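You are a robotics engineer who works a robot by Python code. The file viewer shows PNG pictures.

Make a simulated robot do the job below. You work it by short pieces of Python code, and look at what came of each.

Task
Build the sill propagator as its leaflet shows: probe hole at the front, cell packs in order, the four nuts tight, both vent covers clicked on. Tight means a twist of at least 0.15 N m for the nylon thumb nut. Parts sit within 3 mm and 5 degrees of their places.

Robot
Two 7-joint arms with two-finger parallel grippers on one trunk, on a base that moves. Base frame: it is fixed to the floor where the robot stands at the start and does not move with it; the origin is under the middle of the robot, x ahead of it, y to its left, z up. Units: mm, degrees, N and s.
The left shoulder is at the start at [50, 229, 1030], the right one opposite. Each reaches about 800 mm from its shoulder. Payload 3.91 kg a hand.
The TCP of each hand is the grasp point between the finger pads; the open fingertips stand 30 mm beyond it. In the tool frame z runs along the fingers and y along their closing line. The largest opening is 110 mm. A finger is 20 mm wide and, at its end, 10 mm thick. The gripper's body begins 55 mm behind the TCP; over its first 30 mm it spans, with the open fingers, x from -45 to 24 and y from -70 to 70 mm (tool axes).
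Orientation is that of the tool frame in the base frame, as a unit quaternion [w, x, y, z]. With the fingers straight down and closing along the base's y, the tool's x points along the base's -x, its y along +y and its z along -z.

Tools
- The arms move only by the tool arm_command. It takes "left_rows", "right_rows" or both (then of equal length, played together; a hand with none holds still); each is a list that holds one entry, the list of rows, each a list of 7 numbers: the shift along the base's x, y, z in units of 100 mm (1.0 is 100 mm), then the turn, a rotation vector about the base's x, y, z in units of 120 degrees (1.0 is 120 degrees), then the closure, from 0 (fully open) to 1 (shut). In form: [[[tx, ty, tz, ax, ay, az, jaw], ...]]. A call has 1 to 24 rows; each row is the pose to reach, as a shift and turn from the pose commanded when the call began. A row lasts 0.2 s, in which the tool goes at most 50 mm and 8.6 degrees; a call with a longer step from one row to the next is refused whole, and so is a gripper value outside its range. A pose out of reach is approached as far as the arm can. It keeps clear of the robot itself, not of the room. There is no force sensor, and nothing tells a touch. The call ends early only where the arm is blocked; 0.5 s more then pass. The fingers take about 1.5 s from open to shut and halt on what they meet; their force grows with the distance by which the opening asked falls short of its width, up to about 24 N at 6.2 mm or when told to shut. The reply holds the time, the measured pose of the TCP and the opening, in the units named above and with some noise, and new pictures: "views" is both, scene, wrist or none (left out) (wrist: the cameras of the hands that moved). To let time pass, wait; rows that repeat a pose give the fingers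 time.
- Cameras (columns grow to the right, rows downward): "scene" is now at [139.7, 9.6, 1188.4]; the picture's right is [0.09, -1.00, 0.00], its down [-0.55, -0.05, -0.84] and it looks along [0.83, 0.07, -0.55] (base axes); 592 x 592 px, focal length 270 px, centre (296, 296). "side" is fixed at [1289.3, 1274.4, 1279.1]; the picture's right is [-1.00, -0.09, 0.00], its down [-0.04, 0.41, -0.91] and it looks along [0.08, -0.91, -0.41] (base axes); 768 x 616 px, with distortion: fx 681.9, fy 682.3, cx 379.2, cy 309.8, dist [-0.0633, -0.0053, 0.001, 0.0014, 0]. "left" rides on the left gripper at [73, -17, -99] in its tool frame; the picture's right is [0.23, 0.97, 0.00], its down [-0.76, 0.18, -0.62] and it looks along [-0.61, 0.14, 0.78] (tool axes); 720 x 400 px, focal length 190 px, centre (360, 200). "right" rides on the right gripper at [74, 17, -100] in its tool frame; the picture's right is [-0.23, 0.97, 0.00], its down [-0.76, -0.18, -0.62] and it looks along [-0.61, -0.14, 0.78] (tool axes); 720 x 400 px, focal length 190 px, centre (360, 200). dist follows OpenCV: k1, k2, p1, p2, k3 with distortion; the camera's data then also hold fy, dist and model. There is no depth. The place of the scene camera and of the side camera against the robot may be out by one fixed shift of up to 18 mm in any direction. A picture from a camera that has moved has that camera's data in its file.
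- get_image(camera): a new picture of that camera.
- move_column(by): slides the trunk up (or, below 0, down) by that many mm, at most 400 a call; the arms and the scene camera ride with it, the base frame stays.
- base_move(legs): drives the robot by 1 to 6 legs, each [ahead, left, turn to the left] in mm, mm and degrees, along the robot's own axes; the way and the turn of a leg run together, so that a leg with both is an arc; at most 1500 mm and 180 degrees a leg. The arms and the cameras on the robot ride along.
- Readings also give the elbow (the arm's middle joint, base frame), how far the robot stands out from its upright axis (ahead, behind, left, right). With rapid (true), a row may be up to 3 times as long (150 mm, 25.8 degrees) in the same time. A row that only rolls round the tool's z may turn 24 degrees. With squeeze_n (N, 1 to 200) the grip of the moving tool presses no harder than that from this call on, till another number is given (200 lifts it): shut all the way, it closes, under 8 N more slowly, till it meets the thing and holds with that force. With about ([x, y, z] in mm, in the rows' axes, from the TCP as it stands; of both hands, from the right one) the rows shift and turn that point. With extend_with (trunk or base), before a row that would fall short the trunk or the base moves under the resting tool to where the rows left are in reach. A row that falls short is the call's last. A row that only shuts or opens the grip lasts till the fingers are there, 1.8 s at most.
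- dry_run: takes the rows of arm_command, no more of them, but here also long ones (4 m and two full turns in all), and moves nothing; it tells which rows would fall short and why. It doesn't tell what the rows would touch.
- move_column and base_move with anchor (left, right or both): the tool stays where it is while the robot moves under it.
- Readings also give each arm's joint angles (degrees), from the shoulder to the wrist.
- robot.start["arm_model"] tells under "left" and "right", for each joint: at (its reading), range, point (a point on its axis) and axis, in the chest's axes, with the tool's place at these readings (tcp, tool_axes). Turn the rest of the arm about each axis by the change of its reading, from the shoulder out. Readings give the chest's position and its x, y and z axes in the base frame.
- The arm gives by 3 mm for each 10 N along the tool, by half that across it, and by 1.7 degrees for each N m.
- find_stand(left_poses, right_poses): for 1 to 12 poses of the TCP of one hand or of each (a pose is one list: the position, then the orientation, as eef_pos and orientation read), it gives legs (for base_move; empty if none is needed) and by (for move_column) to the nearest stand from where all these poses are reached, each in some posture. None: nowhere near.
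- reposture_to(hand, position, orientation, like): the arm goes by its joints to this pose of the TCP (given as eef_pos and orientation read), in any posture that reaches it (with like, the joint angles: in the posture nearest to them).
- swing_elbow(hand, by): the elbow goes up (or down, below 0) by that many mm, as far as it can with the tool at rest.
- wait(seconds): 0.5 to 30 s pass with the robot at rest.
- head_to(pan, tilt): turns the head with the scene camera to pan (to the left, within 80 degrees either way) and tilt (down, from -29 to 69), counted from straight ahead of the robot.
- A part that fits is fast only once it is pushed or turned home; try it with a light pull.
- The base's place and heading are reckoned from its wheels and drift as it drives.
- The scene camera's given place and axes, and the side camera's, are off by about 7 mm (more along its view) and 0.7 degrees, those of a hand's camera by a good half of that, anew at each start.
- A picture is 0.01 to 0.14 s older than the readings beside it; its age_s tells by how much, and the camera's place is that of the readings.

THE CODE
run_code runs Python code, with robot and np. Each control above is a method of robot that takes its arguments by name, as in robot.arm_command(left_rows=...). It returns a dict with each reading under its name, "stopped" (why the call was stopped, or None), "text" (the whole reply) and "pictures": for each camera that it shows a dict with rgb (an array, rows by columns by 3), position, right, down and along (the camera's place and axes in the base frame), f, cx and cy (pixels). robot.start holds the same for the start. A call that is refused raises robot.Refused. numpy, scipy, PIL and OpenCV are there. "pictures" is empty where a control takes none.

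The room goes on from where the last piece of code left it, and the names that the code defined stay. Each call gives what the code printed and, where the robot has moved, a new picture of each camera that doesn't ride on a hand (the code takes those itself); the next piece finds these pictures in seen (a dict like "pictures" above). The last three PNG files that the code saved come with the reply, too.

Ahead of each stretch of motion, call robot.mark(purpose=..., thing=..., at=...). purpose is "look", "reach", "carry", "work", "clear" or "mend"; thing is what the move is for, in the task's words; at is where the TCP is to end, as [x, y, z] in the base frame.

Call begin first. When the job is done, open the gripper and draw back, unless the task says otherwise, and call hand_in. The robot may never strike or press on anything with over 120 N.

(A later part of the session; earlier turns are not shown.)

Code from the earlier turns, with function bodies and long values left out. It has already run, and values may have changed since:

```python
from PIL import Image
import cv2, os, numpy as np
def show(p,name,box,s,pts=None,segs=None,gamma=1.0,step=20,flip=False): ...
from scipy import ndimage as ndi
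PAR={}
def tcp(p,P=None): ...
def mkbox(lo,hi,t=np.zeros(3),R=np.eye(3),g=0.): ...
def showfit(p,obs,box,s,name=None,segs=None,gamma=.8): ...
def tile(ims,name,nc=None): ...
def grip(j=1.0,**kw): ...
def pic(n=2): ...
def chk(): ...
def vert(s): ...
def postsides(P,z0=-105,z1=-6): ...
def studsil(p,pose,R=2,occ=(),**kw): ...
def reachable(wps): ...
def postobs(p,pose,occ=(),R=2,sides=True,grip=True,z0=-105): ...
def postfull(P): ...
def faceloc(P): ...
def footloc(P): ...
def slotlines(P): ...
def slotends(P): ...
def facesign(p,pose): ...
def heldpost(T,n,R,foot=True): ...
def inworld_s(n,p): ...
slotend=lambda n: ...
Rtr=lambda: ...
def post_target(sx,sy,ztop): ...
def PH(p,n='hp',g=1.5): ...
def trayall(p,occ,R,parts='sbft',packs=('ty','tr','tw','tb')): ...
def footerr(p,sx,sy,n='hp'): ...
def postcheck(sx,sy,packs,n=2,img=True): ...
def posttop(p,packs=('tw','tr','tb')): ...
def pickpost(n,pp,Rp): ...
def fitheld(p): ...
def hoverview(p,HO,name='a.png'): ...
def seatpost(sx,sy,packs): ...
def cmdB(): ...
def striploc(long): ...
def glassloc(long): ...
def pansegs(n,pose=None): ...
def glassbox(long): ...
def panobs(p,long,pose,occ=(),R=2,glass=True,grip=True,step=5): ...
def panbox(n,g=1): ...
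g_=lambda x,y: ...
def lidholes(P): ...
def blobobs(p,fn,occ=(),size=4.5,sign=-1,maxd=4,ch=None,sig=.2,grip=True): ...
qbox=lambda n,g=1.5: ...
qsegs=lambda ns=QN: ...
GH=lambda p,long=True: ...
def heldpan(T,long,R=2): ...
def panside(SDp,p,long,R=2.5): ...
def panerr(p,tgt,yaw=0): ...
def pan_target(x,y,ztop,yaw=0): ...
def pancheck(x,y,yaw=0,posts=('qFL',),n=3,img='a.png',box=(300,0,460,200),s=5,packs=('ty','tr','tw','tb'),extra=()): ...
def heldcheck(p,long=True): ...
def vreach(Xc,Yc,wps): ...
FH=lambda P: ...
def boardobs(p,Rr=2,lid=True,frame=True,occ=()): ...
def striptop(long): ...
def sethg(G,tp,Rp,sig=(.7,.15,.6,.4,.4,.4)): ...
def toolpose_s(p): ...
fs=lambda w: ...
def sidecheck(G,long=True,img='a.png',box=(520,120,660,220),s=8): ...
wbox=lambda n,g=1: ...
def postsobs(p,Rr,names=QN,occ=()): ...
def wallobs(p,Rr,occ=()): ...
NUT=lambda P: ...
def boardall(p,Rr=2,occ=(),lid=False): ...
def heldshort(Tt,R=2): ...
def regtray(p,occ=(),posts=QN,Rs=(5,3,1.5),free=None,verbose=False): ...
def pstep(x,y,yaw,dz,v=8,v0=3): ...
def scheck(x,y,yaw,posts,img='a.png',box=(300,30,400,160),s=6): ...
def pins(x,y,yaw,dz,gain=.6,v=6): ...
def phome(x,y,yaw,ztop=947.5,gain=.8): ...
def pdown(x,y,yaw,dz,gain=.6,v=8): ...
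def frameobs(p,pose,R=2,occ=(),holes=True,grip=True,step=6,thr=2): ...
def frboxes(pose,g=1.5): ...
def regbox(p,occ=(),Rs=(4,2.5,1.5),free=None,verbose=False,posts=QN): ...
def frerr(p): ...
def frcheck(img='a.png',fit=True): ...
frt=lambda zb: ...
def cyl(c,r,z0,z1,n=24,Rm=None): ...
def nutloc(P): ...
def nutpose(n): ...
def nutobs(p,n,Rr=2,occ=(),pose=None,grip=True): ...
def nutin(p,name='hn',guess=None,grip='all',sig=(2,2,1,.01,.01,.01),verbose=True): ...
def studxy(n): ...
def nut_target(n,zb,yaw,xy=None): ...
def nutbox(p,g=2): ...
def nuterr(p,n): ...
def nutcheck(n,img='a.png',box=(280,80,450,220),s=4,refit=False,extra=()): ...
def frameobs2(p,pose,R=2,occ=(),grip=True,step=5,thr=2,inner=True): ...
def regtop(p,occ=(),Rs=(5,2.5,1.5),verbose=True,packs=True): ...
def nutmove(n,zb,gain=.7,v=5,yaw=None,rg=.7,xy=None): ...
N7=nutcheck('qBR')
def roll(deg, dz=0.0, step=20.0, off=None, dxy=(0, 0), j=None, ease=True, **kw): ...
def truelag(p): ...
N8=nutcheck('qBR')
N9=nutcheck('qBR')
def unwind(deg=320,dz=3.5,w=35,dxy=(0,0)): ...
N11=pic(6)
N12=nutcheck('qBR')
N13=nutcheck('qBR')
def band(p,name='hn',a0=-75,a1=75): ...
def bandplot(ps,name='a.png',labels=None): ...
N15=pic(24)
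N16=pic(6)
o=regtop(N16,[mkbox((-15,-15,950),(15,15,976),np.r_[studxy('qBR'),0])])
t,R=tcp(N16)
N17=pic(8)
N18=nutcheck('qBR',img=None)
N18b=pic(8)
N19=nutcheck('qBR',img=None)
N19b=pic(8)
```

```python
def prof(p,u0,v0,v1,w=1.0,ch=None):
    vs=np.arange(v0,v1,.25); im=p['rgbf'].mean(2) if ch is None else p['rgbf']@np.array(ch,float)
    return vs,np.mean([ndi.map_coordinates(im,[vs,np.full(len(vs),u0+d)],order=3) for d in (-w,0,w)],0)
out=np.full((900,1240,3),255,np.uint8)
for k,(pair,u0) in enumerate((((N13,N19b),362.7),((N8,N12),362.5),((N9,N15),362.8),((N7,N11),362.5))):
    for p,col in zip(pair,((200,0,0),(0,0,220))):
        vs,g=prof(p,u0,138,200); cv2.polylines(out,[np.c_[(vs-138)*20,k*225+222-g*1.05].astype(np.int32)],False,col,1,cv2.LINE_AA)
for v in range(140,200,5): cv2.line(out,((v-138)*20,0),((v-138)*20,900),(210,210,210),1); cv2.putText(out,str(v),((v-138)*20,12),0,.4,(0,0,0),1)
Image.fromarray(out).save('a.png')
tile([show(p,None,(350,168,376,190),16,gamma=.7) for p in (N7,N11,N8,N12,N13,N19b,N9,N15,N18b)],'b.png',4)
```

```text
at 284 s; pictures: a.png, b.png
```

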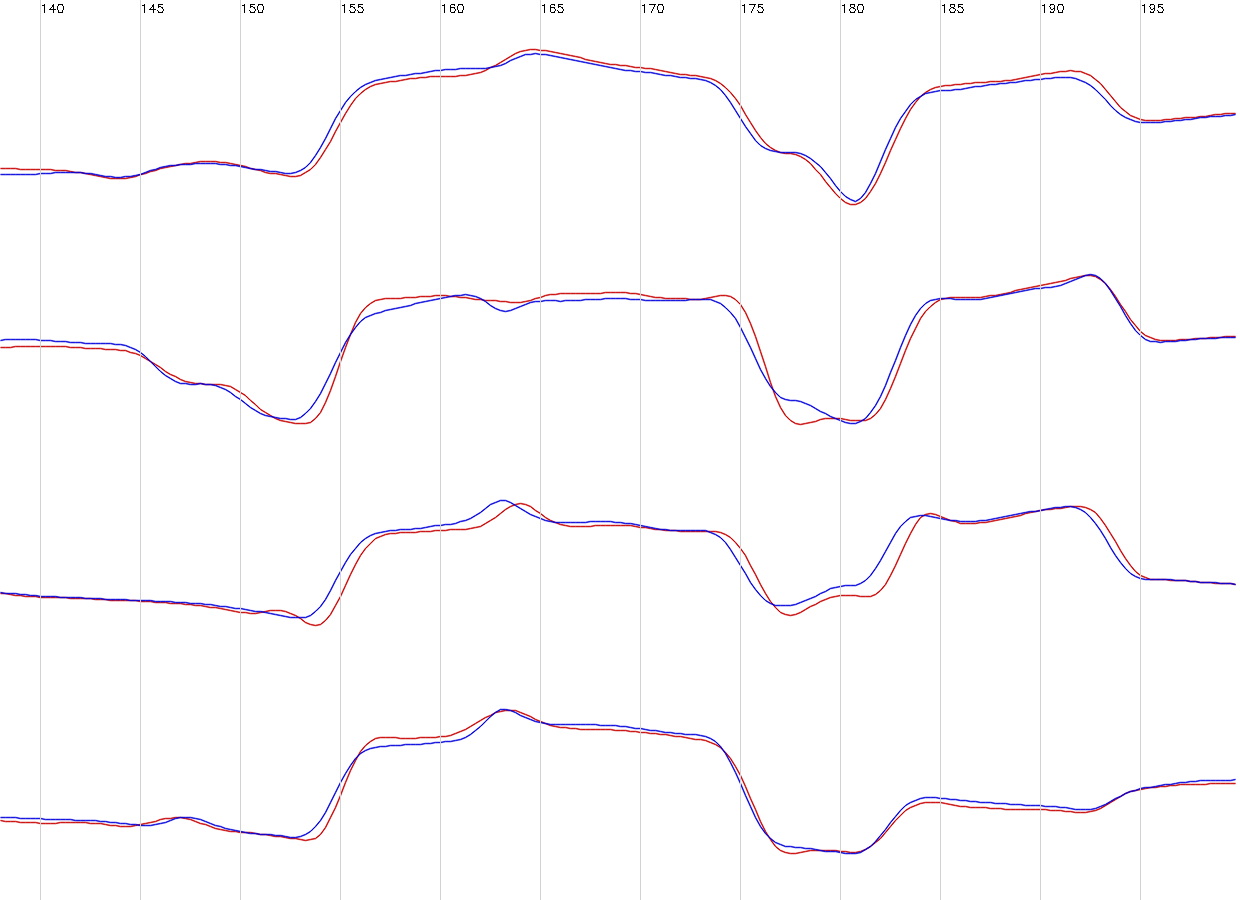

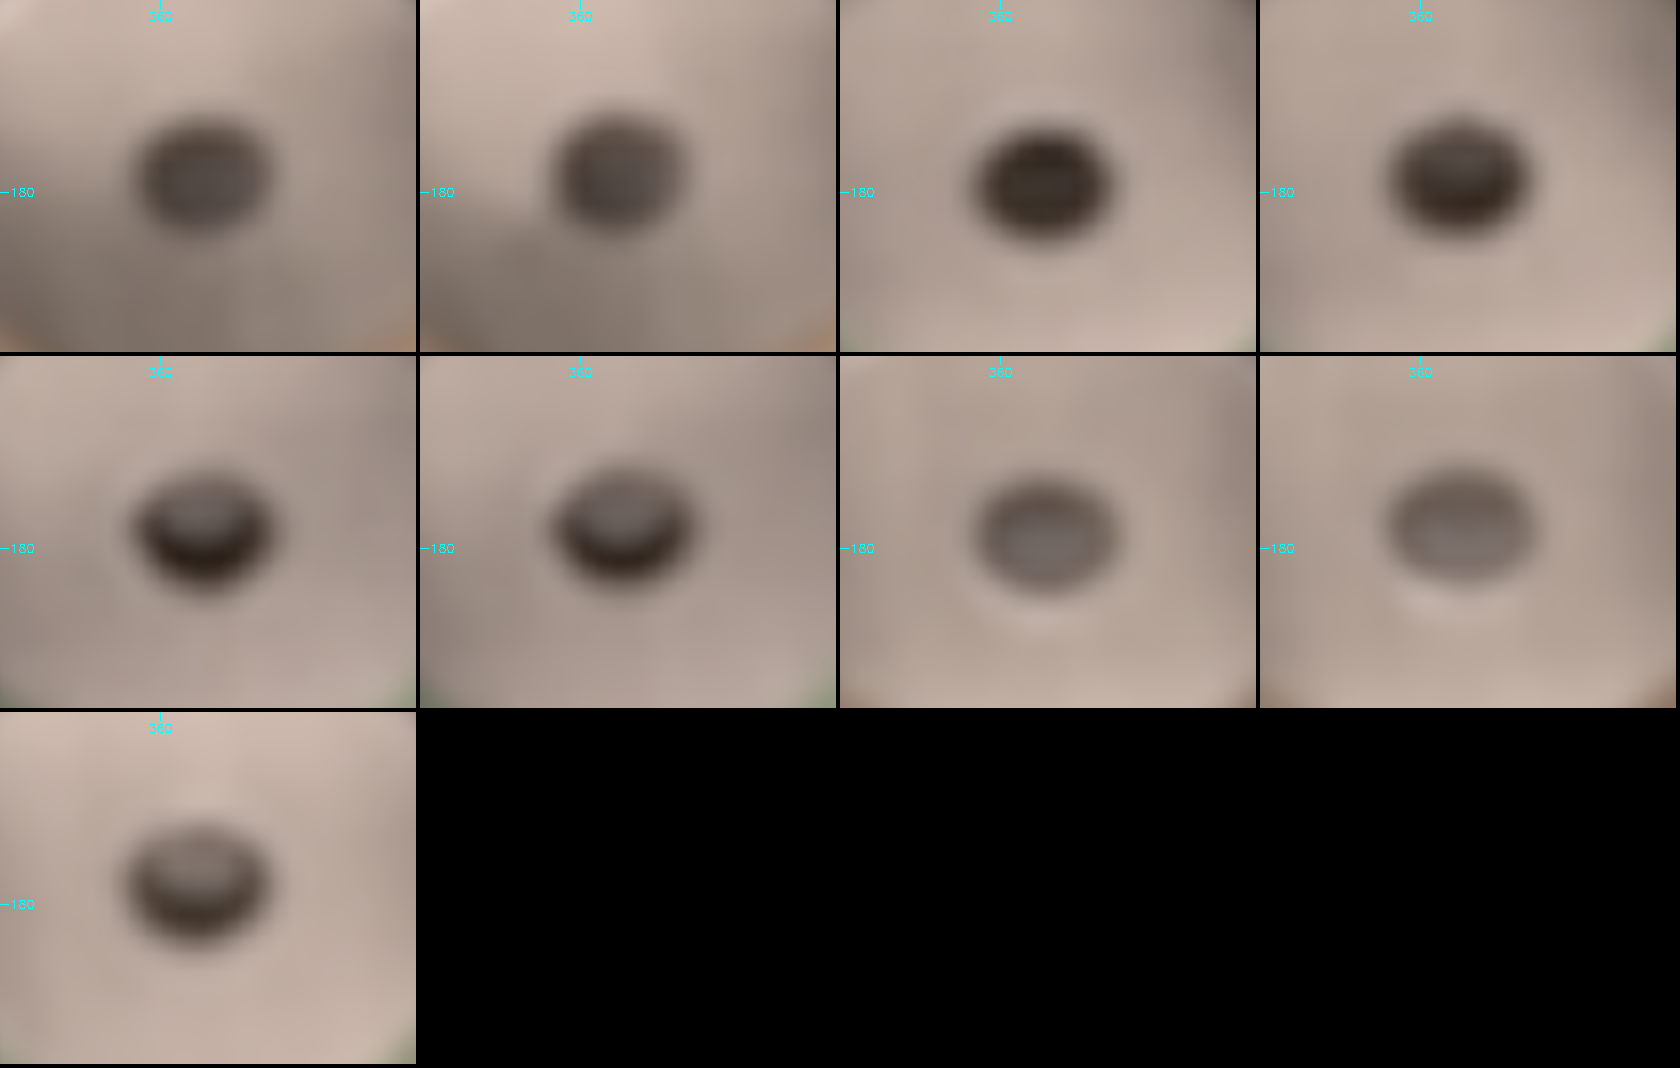

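```python
roll(88,dz=-0.3)
N20=nutcheck('qBR',img=None); truelag(N20); N20b=pic(8)
bandplot([N15,N17,N19b,N20b],'a.png')
tile([show(p,None,(335,140,390,200),9,gamma=.8) for p in (N15,N20b)],'b.png',4)
```

```text
t 286.0 tcp [478.5 264.5 989.9] yaw 9.78 lag [3.77 1.59 3.6 ] [-1.02  0.23 -0.72] w 24.9 q [ 29  95 -68  34 -55  73 165] elb [ 189.  309. 1256.] chest 1242.9
hole shift in hand [ 0.6 -0.1  0. ]
j114 [-2.22 -0.81 -0.49  0.23 -0.52  0.34] +- [0.21 0.12 0.17 0.04 0.05 0.02]
n 352 med px 0.412 rms 0.532
nut bottom - stud [-1.3 -0.1] z 959.53 tilt [-0.5 -0.7]
true lag [1.6 0.8 3.1] [-0.8 -0.3 -0.4]
at 286 s; pictures: scene, side, a.png, b.png
```

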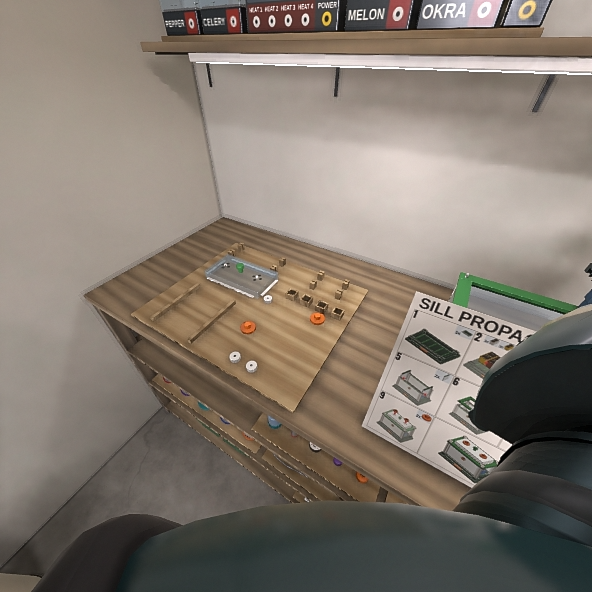

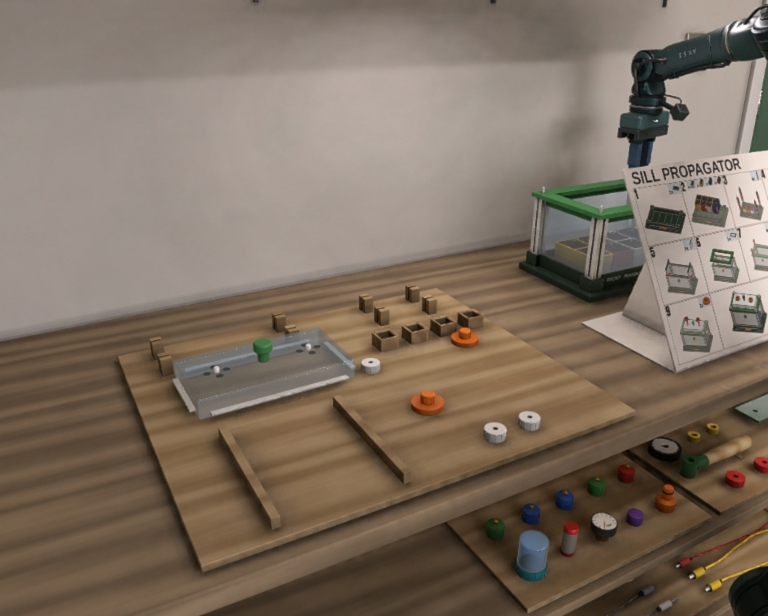

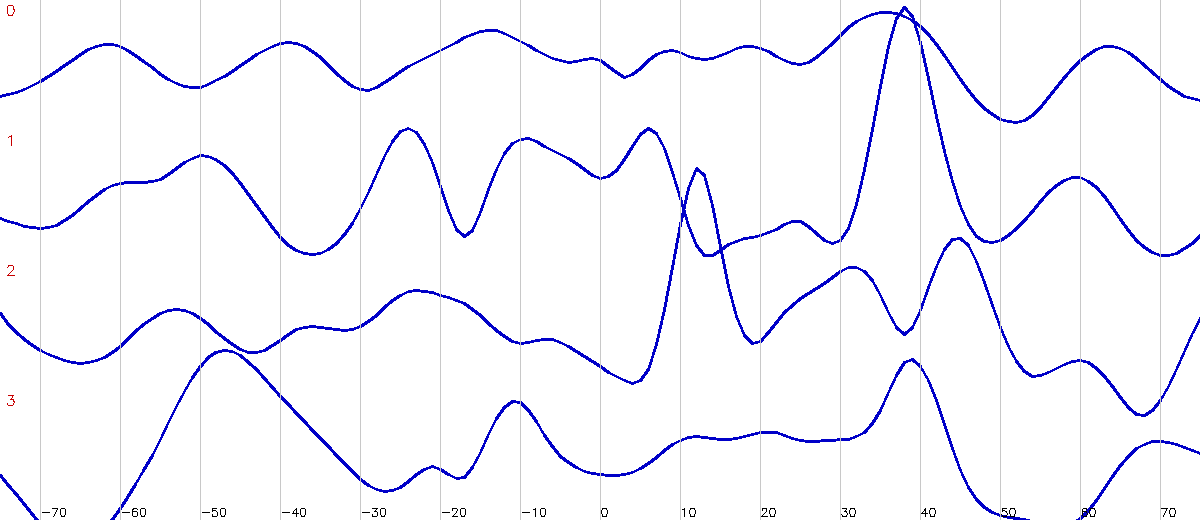

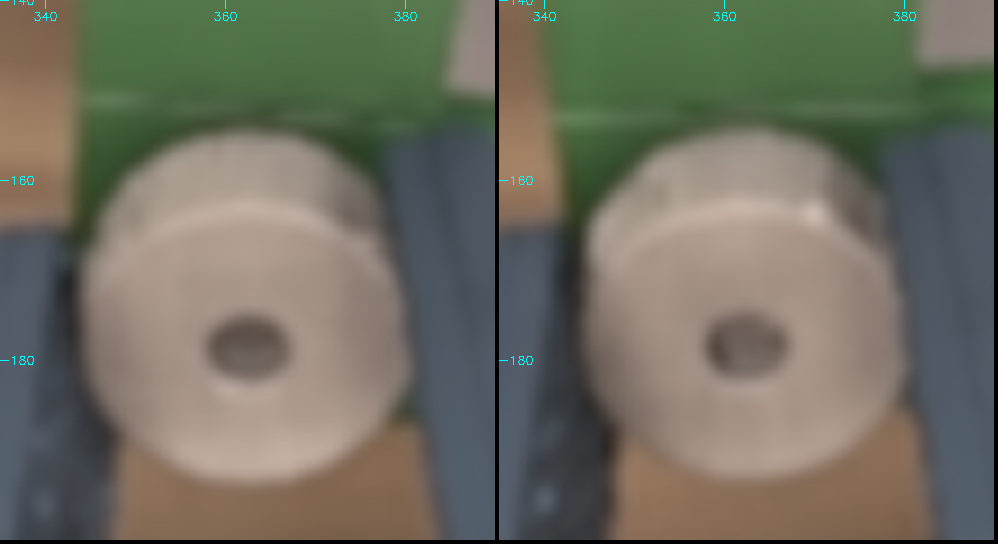

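```python
unwind(325,0.8)
N21=pic(6); t,R=tcp(N21); Tp,oh=nutin(N21,guess=[0,0,19.5])
grip(1.0,squeeze_n=18)
N22=pic(8); PAR['hn'][:2]=[0.7*PAR['hn'][0],0]
roll(157,dz=-0.5)
N23=nutcheck('qBR',img=None); truelag(N23); N23b=pic(8)
bandplot([N21,N22,N23b,N18b],'a.png')
tile([show(p,None,(335,140,390,200),9,gamma=.8) for p in (N22,N23b,N18b)],'b.png',4)
```

```text
t 290.3 tcp [476.7 263.6 992.1] yaw -24.85 lag [2.03 0.74 5.03] [-0.05  0.72 -0.35] w 34.5 q [  40   95  -74   34  -58   75 -160] elb [ 188.  306. 1252.] chest 1239.2
hn [-0.38 -0.75 20.95  0.    0.   -0.  ] +- [0.2  0.07 0.33 0.01 0.01 0.01]
n 62 med px 0.121 rms 0.244
t 291.4 tcp [477.6 264.7 992.6] yaw -25.2 lag [2.87 1.81 5.49] [-0.2   0.57 -0.71] w 23.8 q [  39   95  -74   34  -58   75 -160] elb [ 188.  306. 1252.] chest 1239.2
t 293.6 tcp [478.4 263.2 990.9] yaw 177.67 lag [3.18 0.41 4.3 ] [ 0.09 -0.32 -0.84] w 23.5 q [ 28  96 -68  35 -52  72  -3] elb [ 188.  305. 1256.] chest 1239.2
hole shift in hand [-1.7 -0.1 -0.1]
j118 [-0.09 -0.28  1.13 -0.15  0.05  0.01] +- [0.25 0.46 0.45 0.09 0.07 0.05]
n 107 med px 0.221 rms 0.379
nut bottom - stud [ 0.8 -0.4] z 959.46 tilt [ 0.2 -0.7]
true lag [3.1 0.1 5.4] [-0.1 -0.3 -0.8]
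at 294 s; pictures: scene, side, a.png, b.png
```

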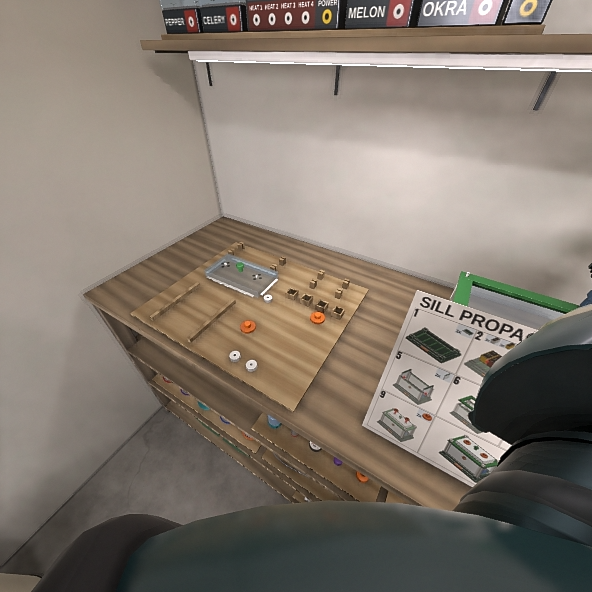

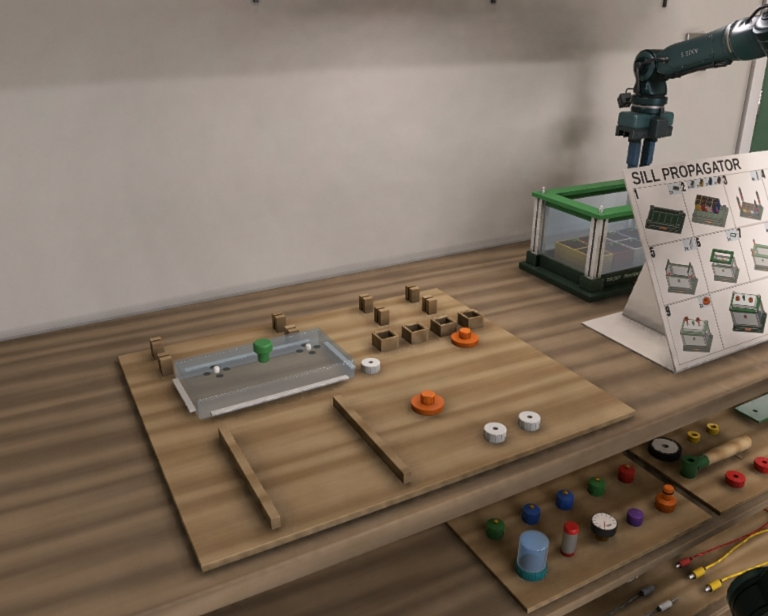

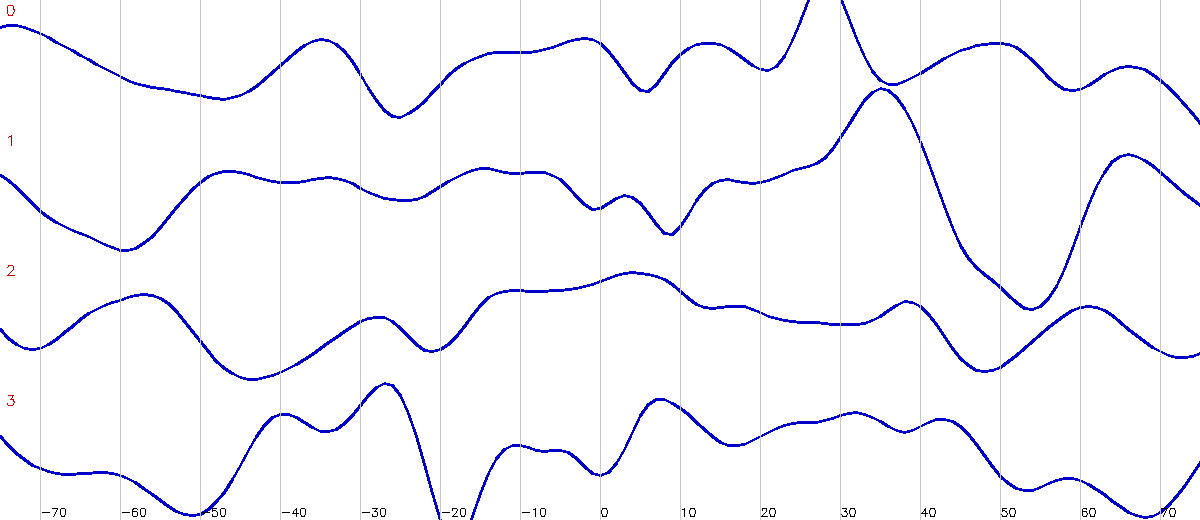

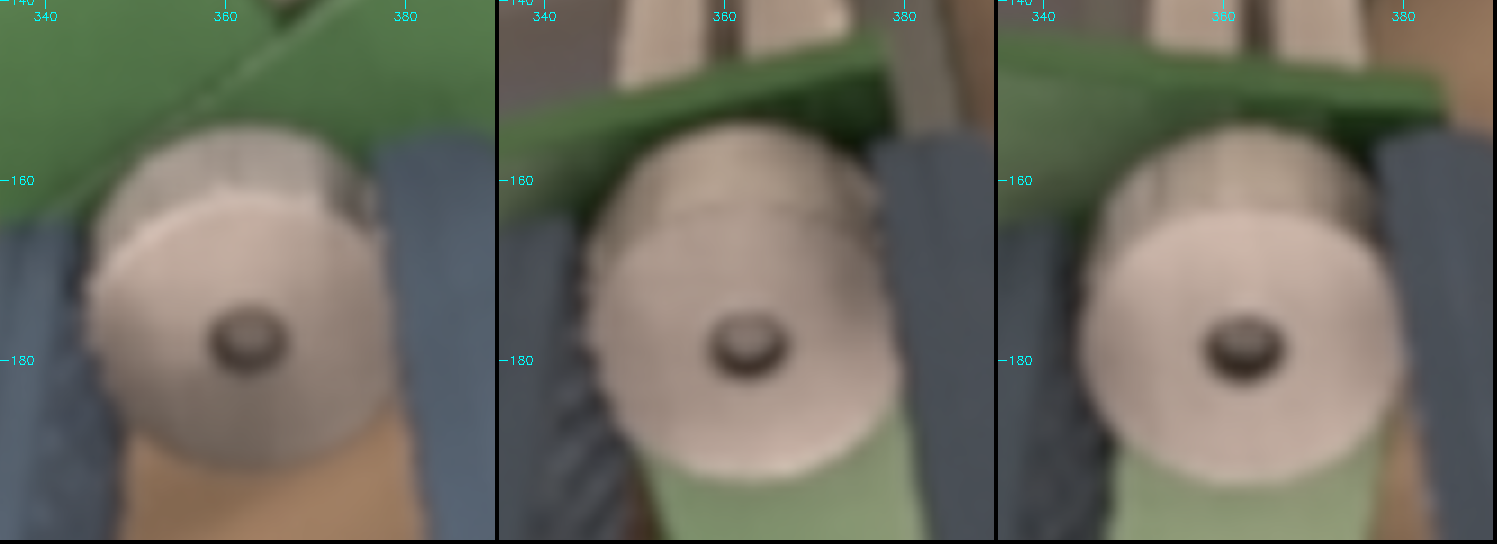

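```python
Tp,oh=nutin(N23b,guess=PAR['hn'][:3])
roll(82,dz=-0.2,off=(0,0))
N24=nutcheck('qBR',img=None); truelag(N24); N24b=pic(8)
bandplot([N23b,N24b,N19b,N13],'a.png')
tile([show(p,None,(335,140,390,200),9,gamma=.8) for p in (N13,N19b,N24b)],'b.png',4)
```

```text
hn [ 0.83  0.42 18.02 -0.    0.    0.  ] +- [0.23 0.1  0.39 0.01 0.01 0.01]
n 41 med px 0.165 rms 0.299
t 295.2 tcp [477.8 263.5 990.8] yaw 95.57 lag [2.55 0.75 4.41] [-0.74 -0.33 -0.94] w 23.6 q [ 21  96 -63  36 -51  72  79] elb [ 191.  309. 1261.] chest 1239.2
hole shift in hand [-0.9  0.1 -0. ]
j120 [-0.88  1.11  1.52 -0.33 -0.02 -0.28] +- [0.44 0.17 0.24 0.06 0.1  0.06]
n 97 med px 0.256 rms 0.377
nut bottom - stud [-0.7 -0.1] z 962.7 tilt [-0.8 -0.8]
true lag [1.7 1.9 5.9] [-1.1 -0.4 -1.2]
at 295 s; pictures: scene, side, a.png, b.png
```

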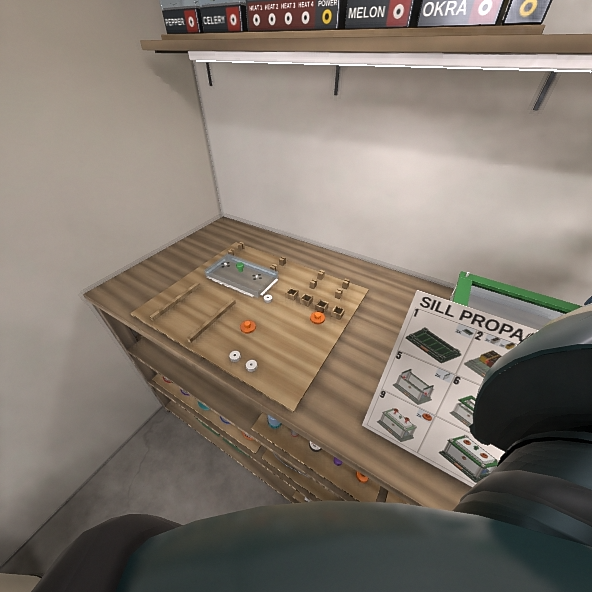

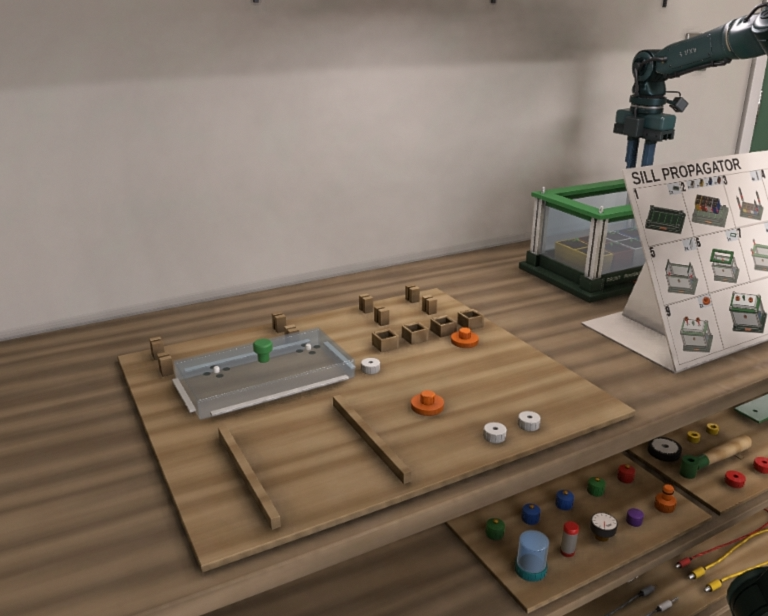

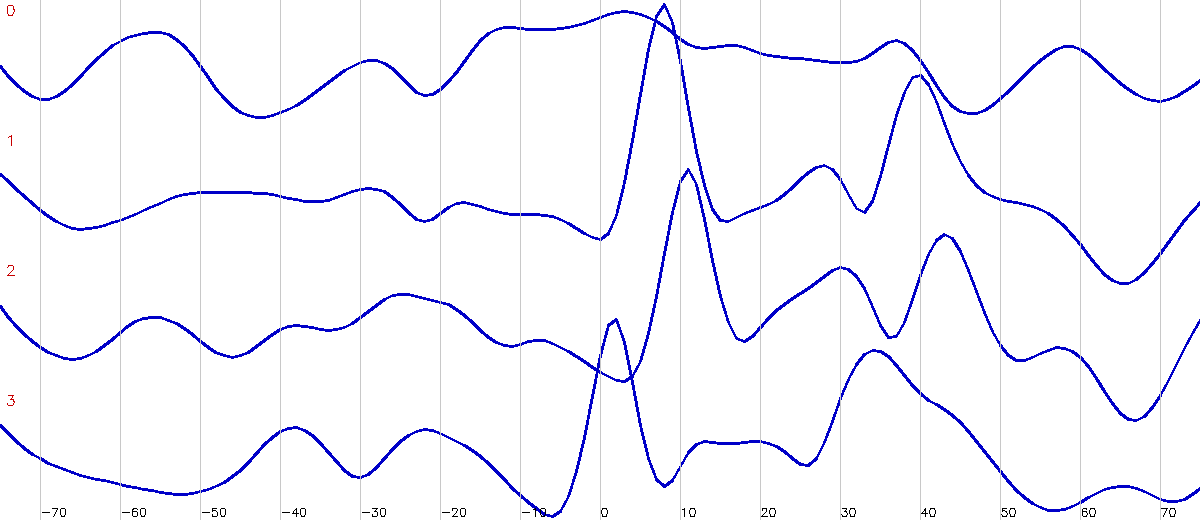

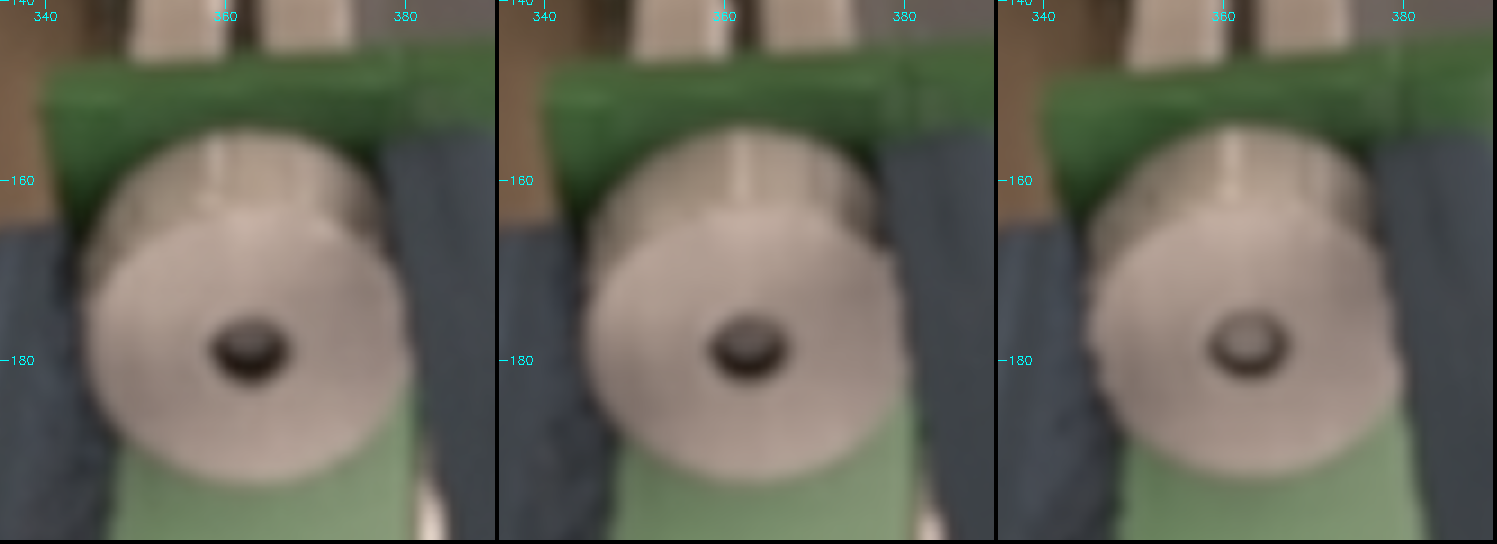

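```python
roll(86,dz=-0.2,off=(0,0))
N25=nutcheck('qBR',img=None); truelag(N25); N25b=pic(8)
bandplot([N24b,N25b,N20b,N15],'a.png')
tile([show(p,None,(335,140,390,200),9,gamma=.8) for p in (N20b,N25b)],'b.png',4)
```

```text
t 296.8 tcp [478.3 263.  990.7] yaw 9.61 lag [3.1  0.29 4.54] [-0.78  0.26 -0.9 ] w 23.6 q [ 15  96 -58  34 -49  72 164] elb [ 193.  314. 1258.] chest 1239.2
hole shift in hand [ 0.2 -0.7 -0.1]
j122 [-1.65  0.26 -0.87  0.22 -0.39  0.13] +- [0.22 0.11 0.17 0.04 0.05 0.02]
n 347 med px 0.397 rms 0.503
nut bottom - stud [-1.6  0. ] z 960.23 tilt [-0.3 -0.5]
true lag [1.4 0.6 3.7] [-0.6 -0.1 -0.8]
at 297 s; pictures: scene, side, a.png, b.png
```

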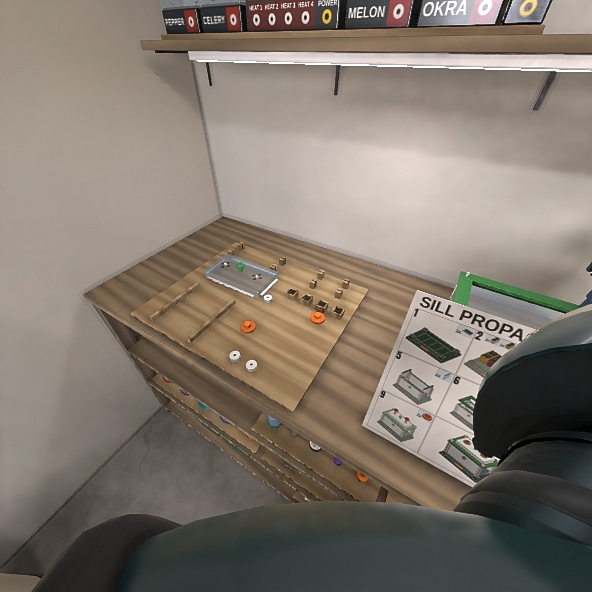

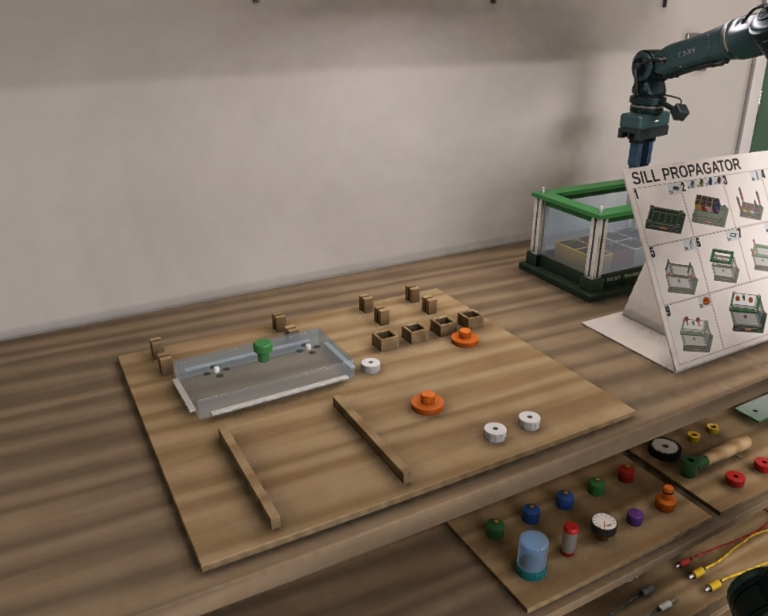

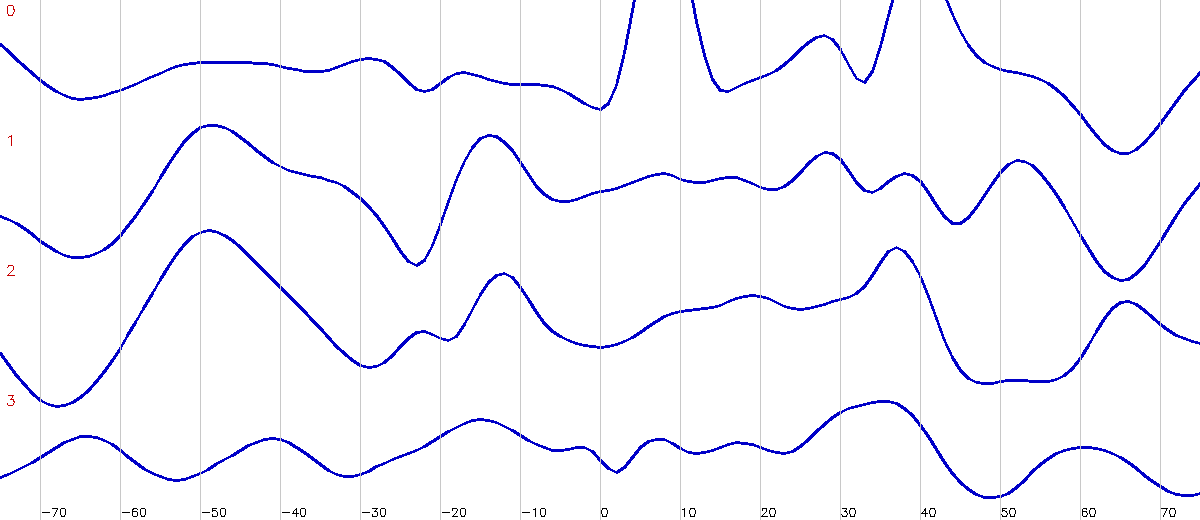

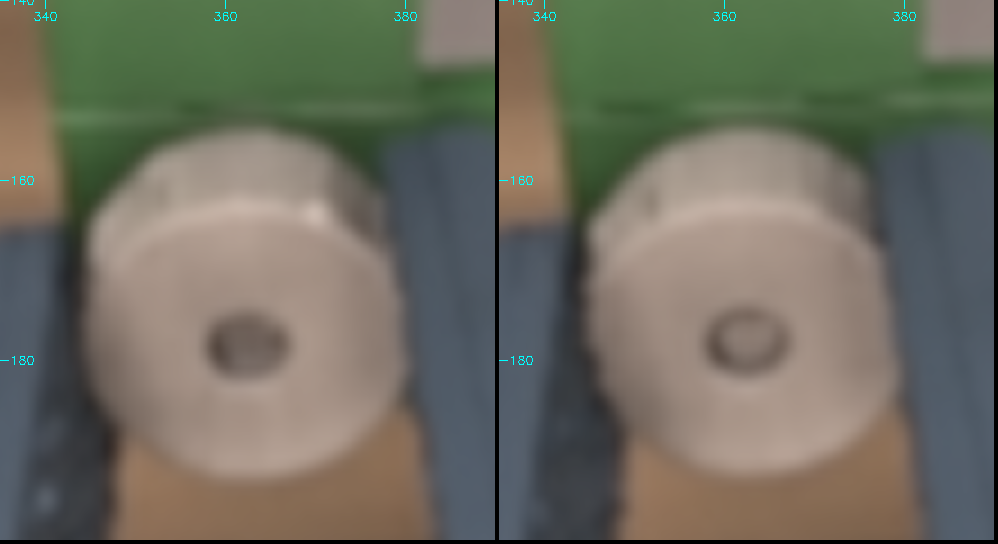

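```python
unwind(322,-0.8)
N26=pic(6); t,R=tcp(N26); Tp,oh=nutin(N26,guess=[0,0,19.5])
grip(1.0,squeeze_n=18)
N27=pic(8)
roll(116,dz=-0.2,off=(0,0))
N28=nutcheck('qBR',img=None); truelag(N28); N28b=pic(8)
bandplot([N26,N27,N28b],'a.png')
tile([show(p,None,(335,140,390,200),9,gamma=.8) for p in (N26,N27,N28b)],'b.png',4)
```

```text
t 301.1 tcp [478.4 265.6 989.4] yaw -28.07 lag [3.17 2.88 4.03] [ 0.04  0.73 -0.57] w 34.5 q [  25   94  -63   32  -54   75 -158] elb [ 192.  311. 1247.] chest 1239.2
hn [ 0.32 -2.07 18.46  0.    0.   -0.  ] +- [0.2  0.07 0.33 0.01 0.01 0.01]
n 62 med px 0.169 rms 0.313
t 301.9 tcp [478.3 265.4 989.6] yaw -28.03 lag [3.09 2.7  4.17] [ 0.01  0.73 -0.54] w 24.0 q [  25   94  -63   32  -54   75 -158] elb [ 192.  311. 1247.] chest 1239.2
t 303.9 tcp [479.1 264.  987.7] yaw -144.18 lag [3.84 1.28 2.53] [ 0.53 -0.32 -0.69] w 23.6 q [ 18  96 -62  34 -48  72 -43] elb [ 190.  313. 1256.] chest 1239.1
hole shift in hand [-1.4  0.4 -0. ]
j126 [-1.93 -1.22  2.66 -0.08 -0.38 -0.18] +- [0.12 0.33 0.22 0.06 0.04 0.04]
n 238 med px 0.232 rms 0.423
nut bottom - stud [-0.8  1.6] z 960.34 tilt [ 0.7 -1.1]
true lag [1.9 0.1 5.2] [ 0.5 -0.7 -0.9]
at 304 s; pictures: scene, side, a.png, b.png
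```

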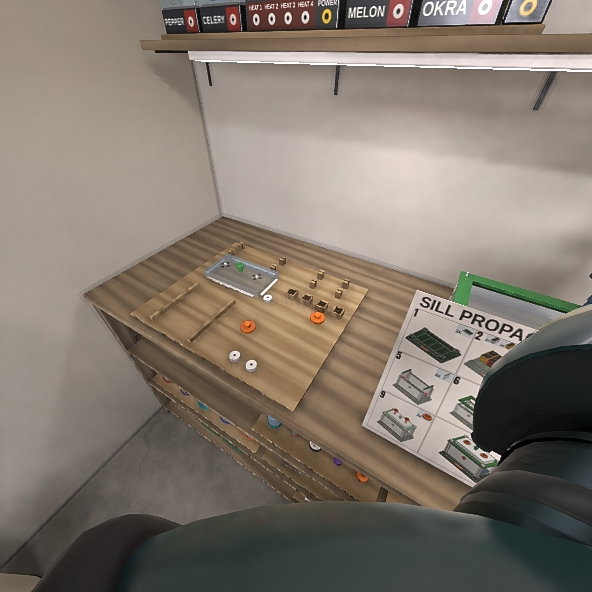

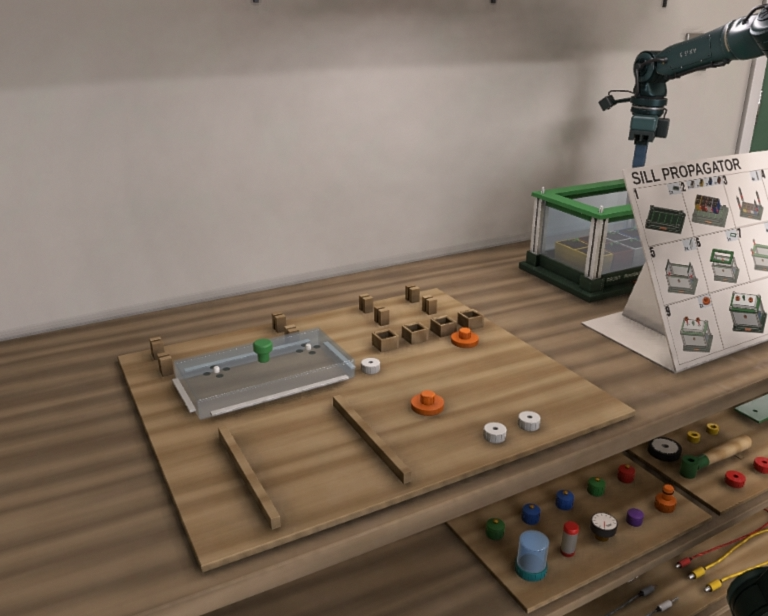

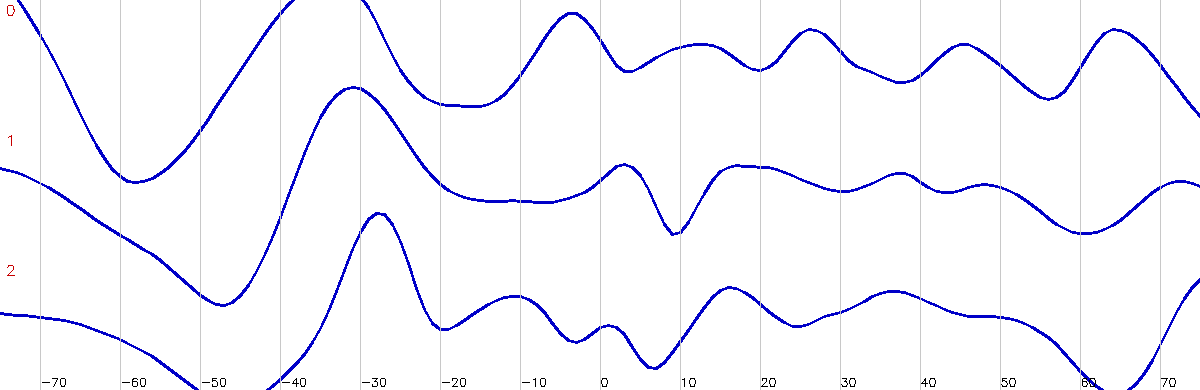

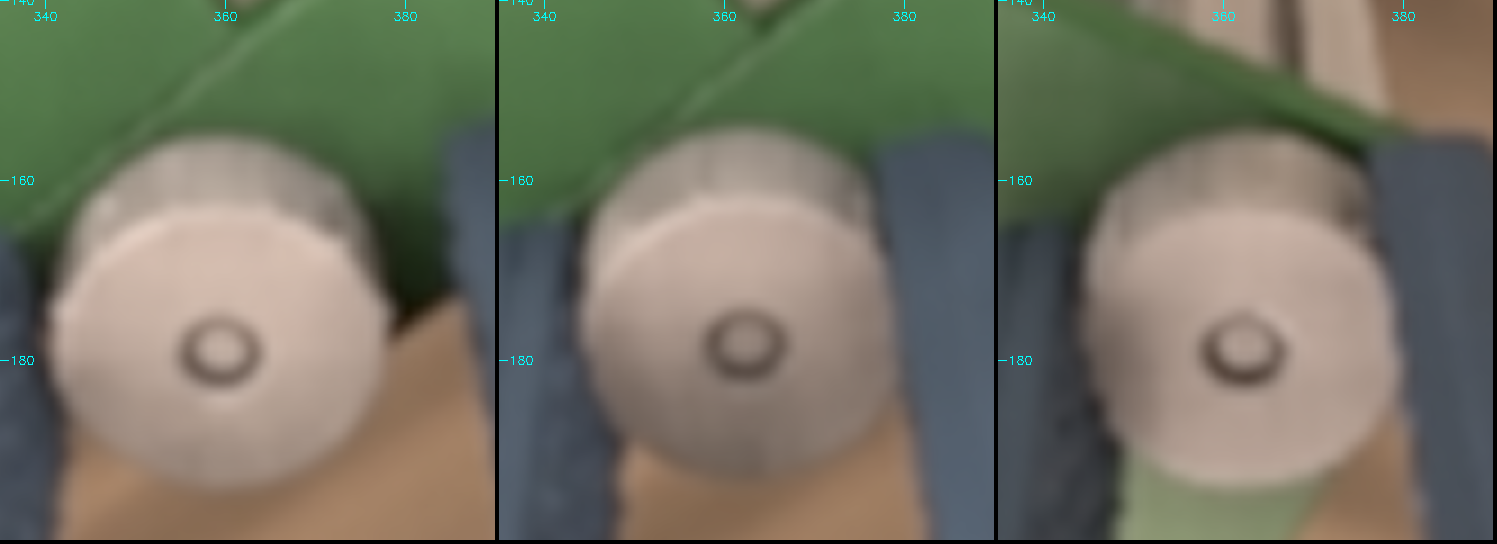

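```python
PAR['hn'][:3]=[0,0,18.7]
roll(75,dz=-0.2,off=(0,0))
N29=nutcheck('qBR',img=None); truelag(N29); N29b=pic(8)
bandplot([N27,N28b,N29b],'a.png')
tile([show(p,None,(335,140,390,200),9,gamma=.8) for p in (N28b,N29b)],'b.png',4)
```

```text
t 305.4 tcp [477.1 261.8 987.9] yaw 141.09 lag [ 1.85 -0.98  2.94] [-0.09 -0.65 -0.42] w 23.6 q [ 11  97 -60  36 -44  70  32] elb [ 188.  310. 1262.] chest 1239.2
hole shift in hand [-0.4 -0.1 -0. ]
j128 [-0.46  2.85 -0.61 -0.11 -0.14  0.11] +- [0.34 0.32 0.77 0.1  0.11 0.1 ]
n 33 med px 0.216 rms 0.362
nut bottom - stud [-0.4  1.3] z 957.03 tilt [ 0.1 -1.2]
true lag [1.4 1.9 2.3] [-0.2 -0.8 -0.3]
at 305 s; pictures: scene, side, a.png, b.png
```

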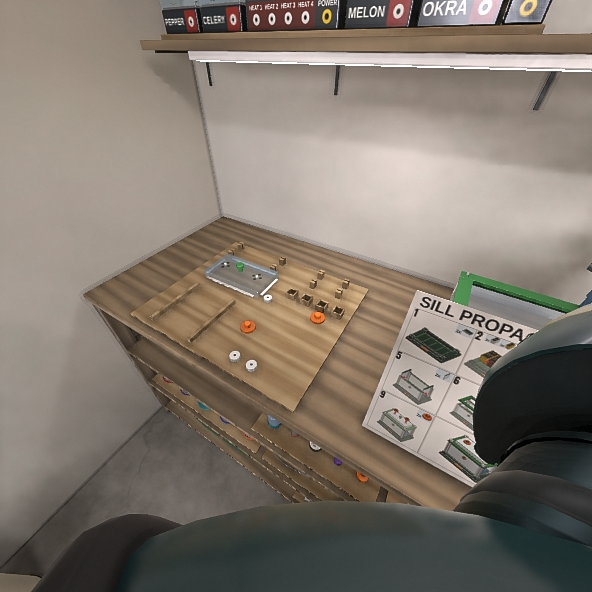

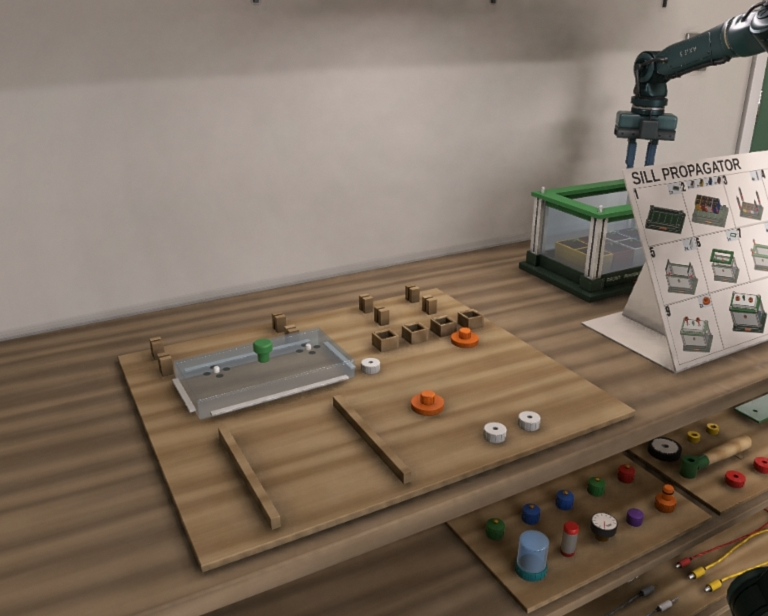

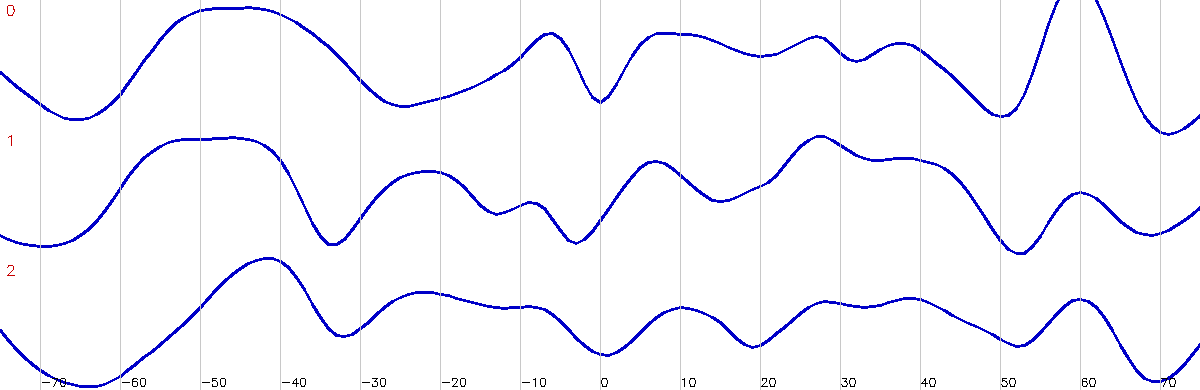

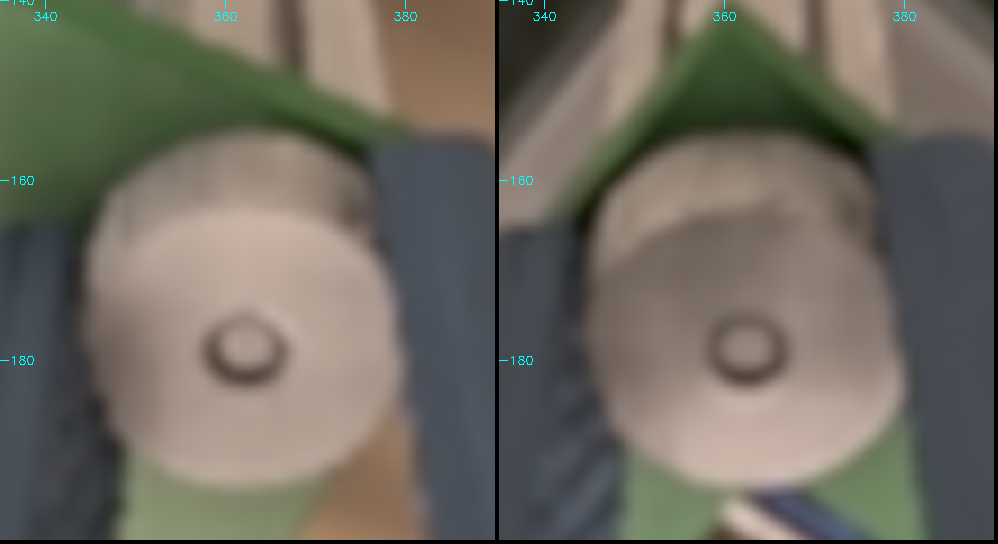

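```python
roll(45,dz=-0.1,off=(0,0),step=15)
N30=nutcheck('qBR',img=None); truelag(N30); N30b=pic(8)
bandplot([N28b,N29b,N30b,N24b],'a.png')
tile([show(p,None,(335,140,390,200),9,gamma=.8) for p in (N24b,N30b)],'b.png',4)
```

```text
t 306.5 tcp [477.  263.1 989.4] yaw 96.08 lag [1.76 0.38 4.55] [-0.71 -0.46 -0.43] w 25.2 q [  7  97 -56  35 -44  70  77] elb [ 187.  318. 1265.] chest 1239.2
hole shift in hand [-2.4  0.3 -0.1]
j130 [ 0.45  0.3   0.69 -0.31 -0.34  0.58] +- [0.43 0.18 0.27 0.06 0.1  0.06]
n 87 med px 0.266 rms 0.361
nut bottom - stud [ 0.5 -0.4] z 959.85 tilt [-0.8 -1.2]
true lag [2.2 0.7 5.2] [-1.  -0.8  0.1]
at 306 s; pictures: scene, side, a.png, b.png
```

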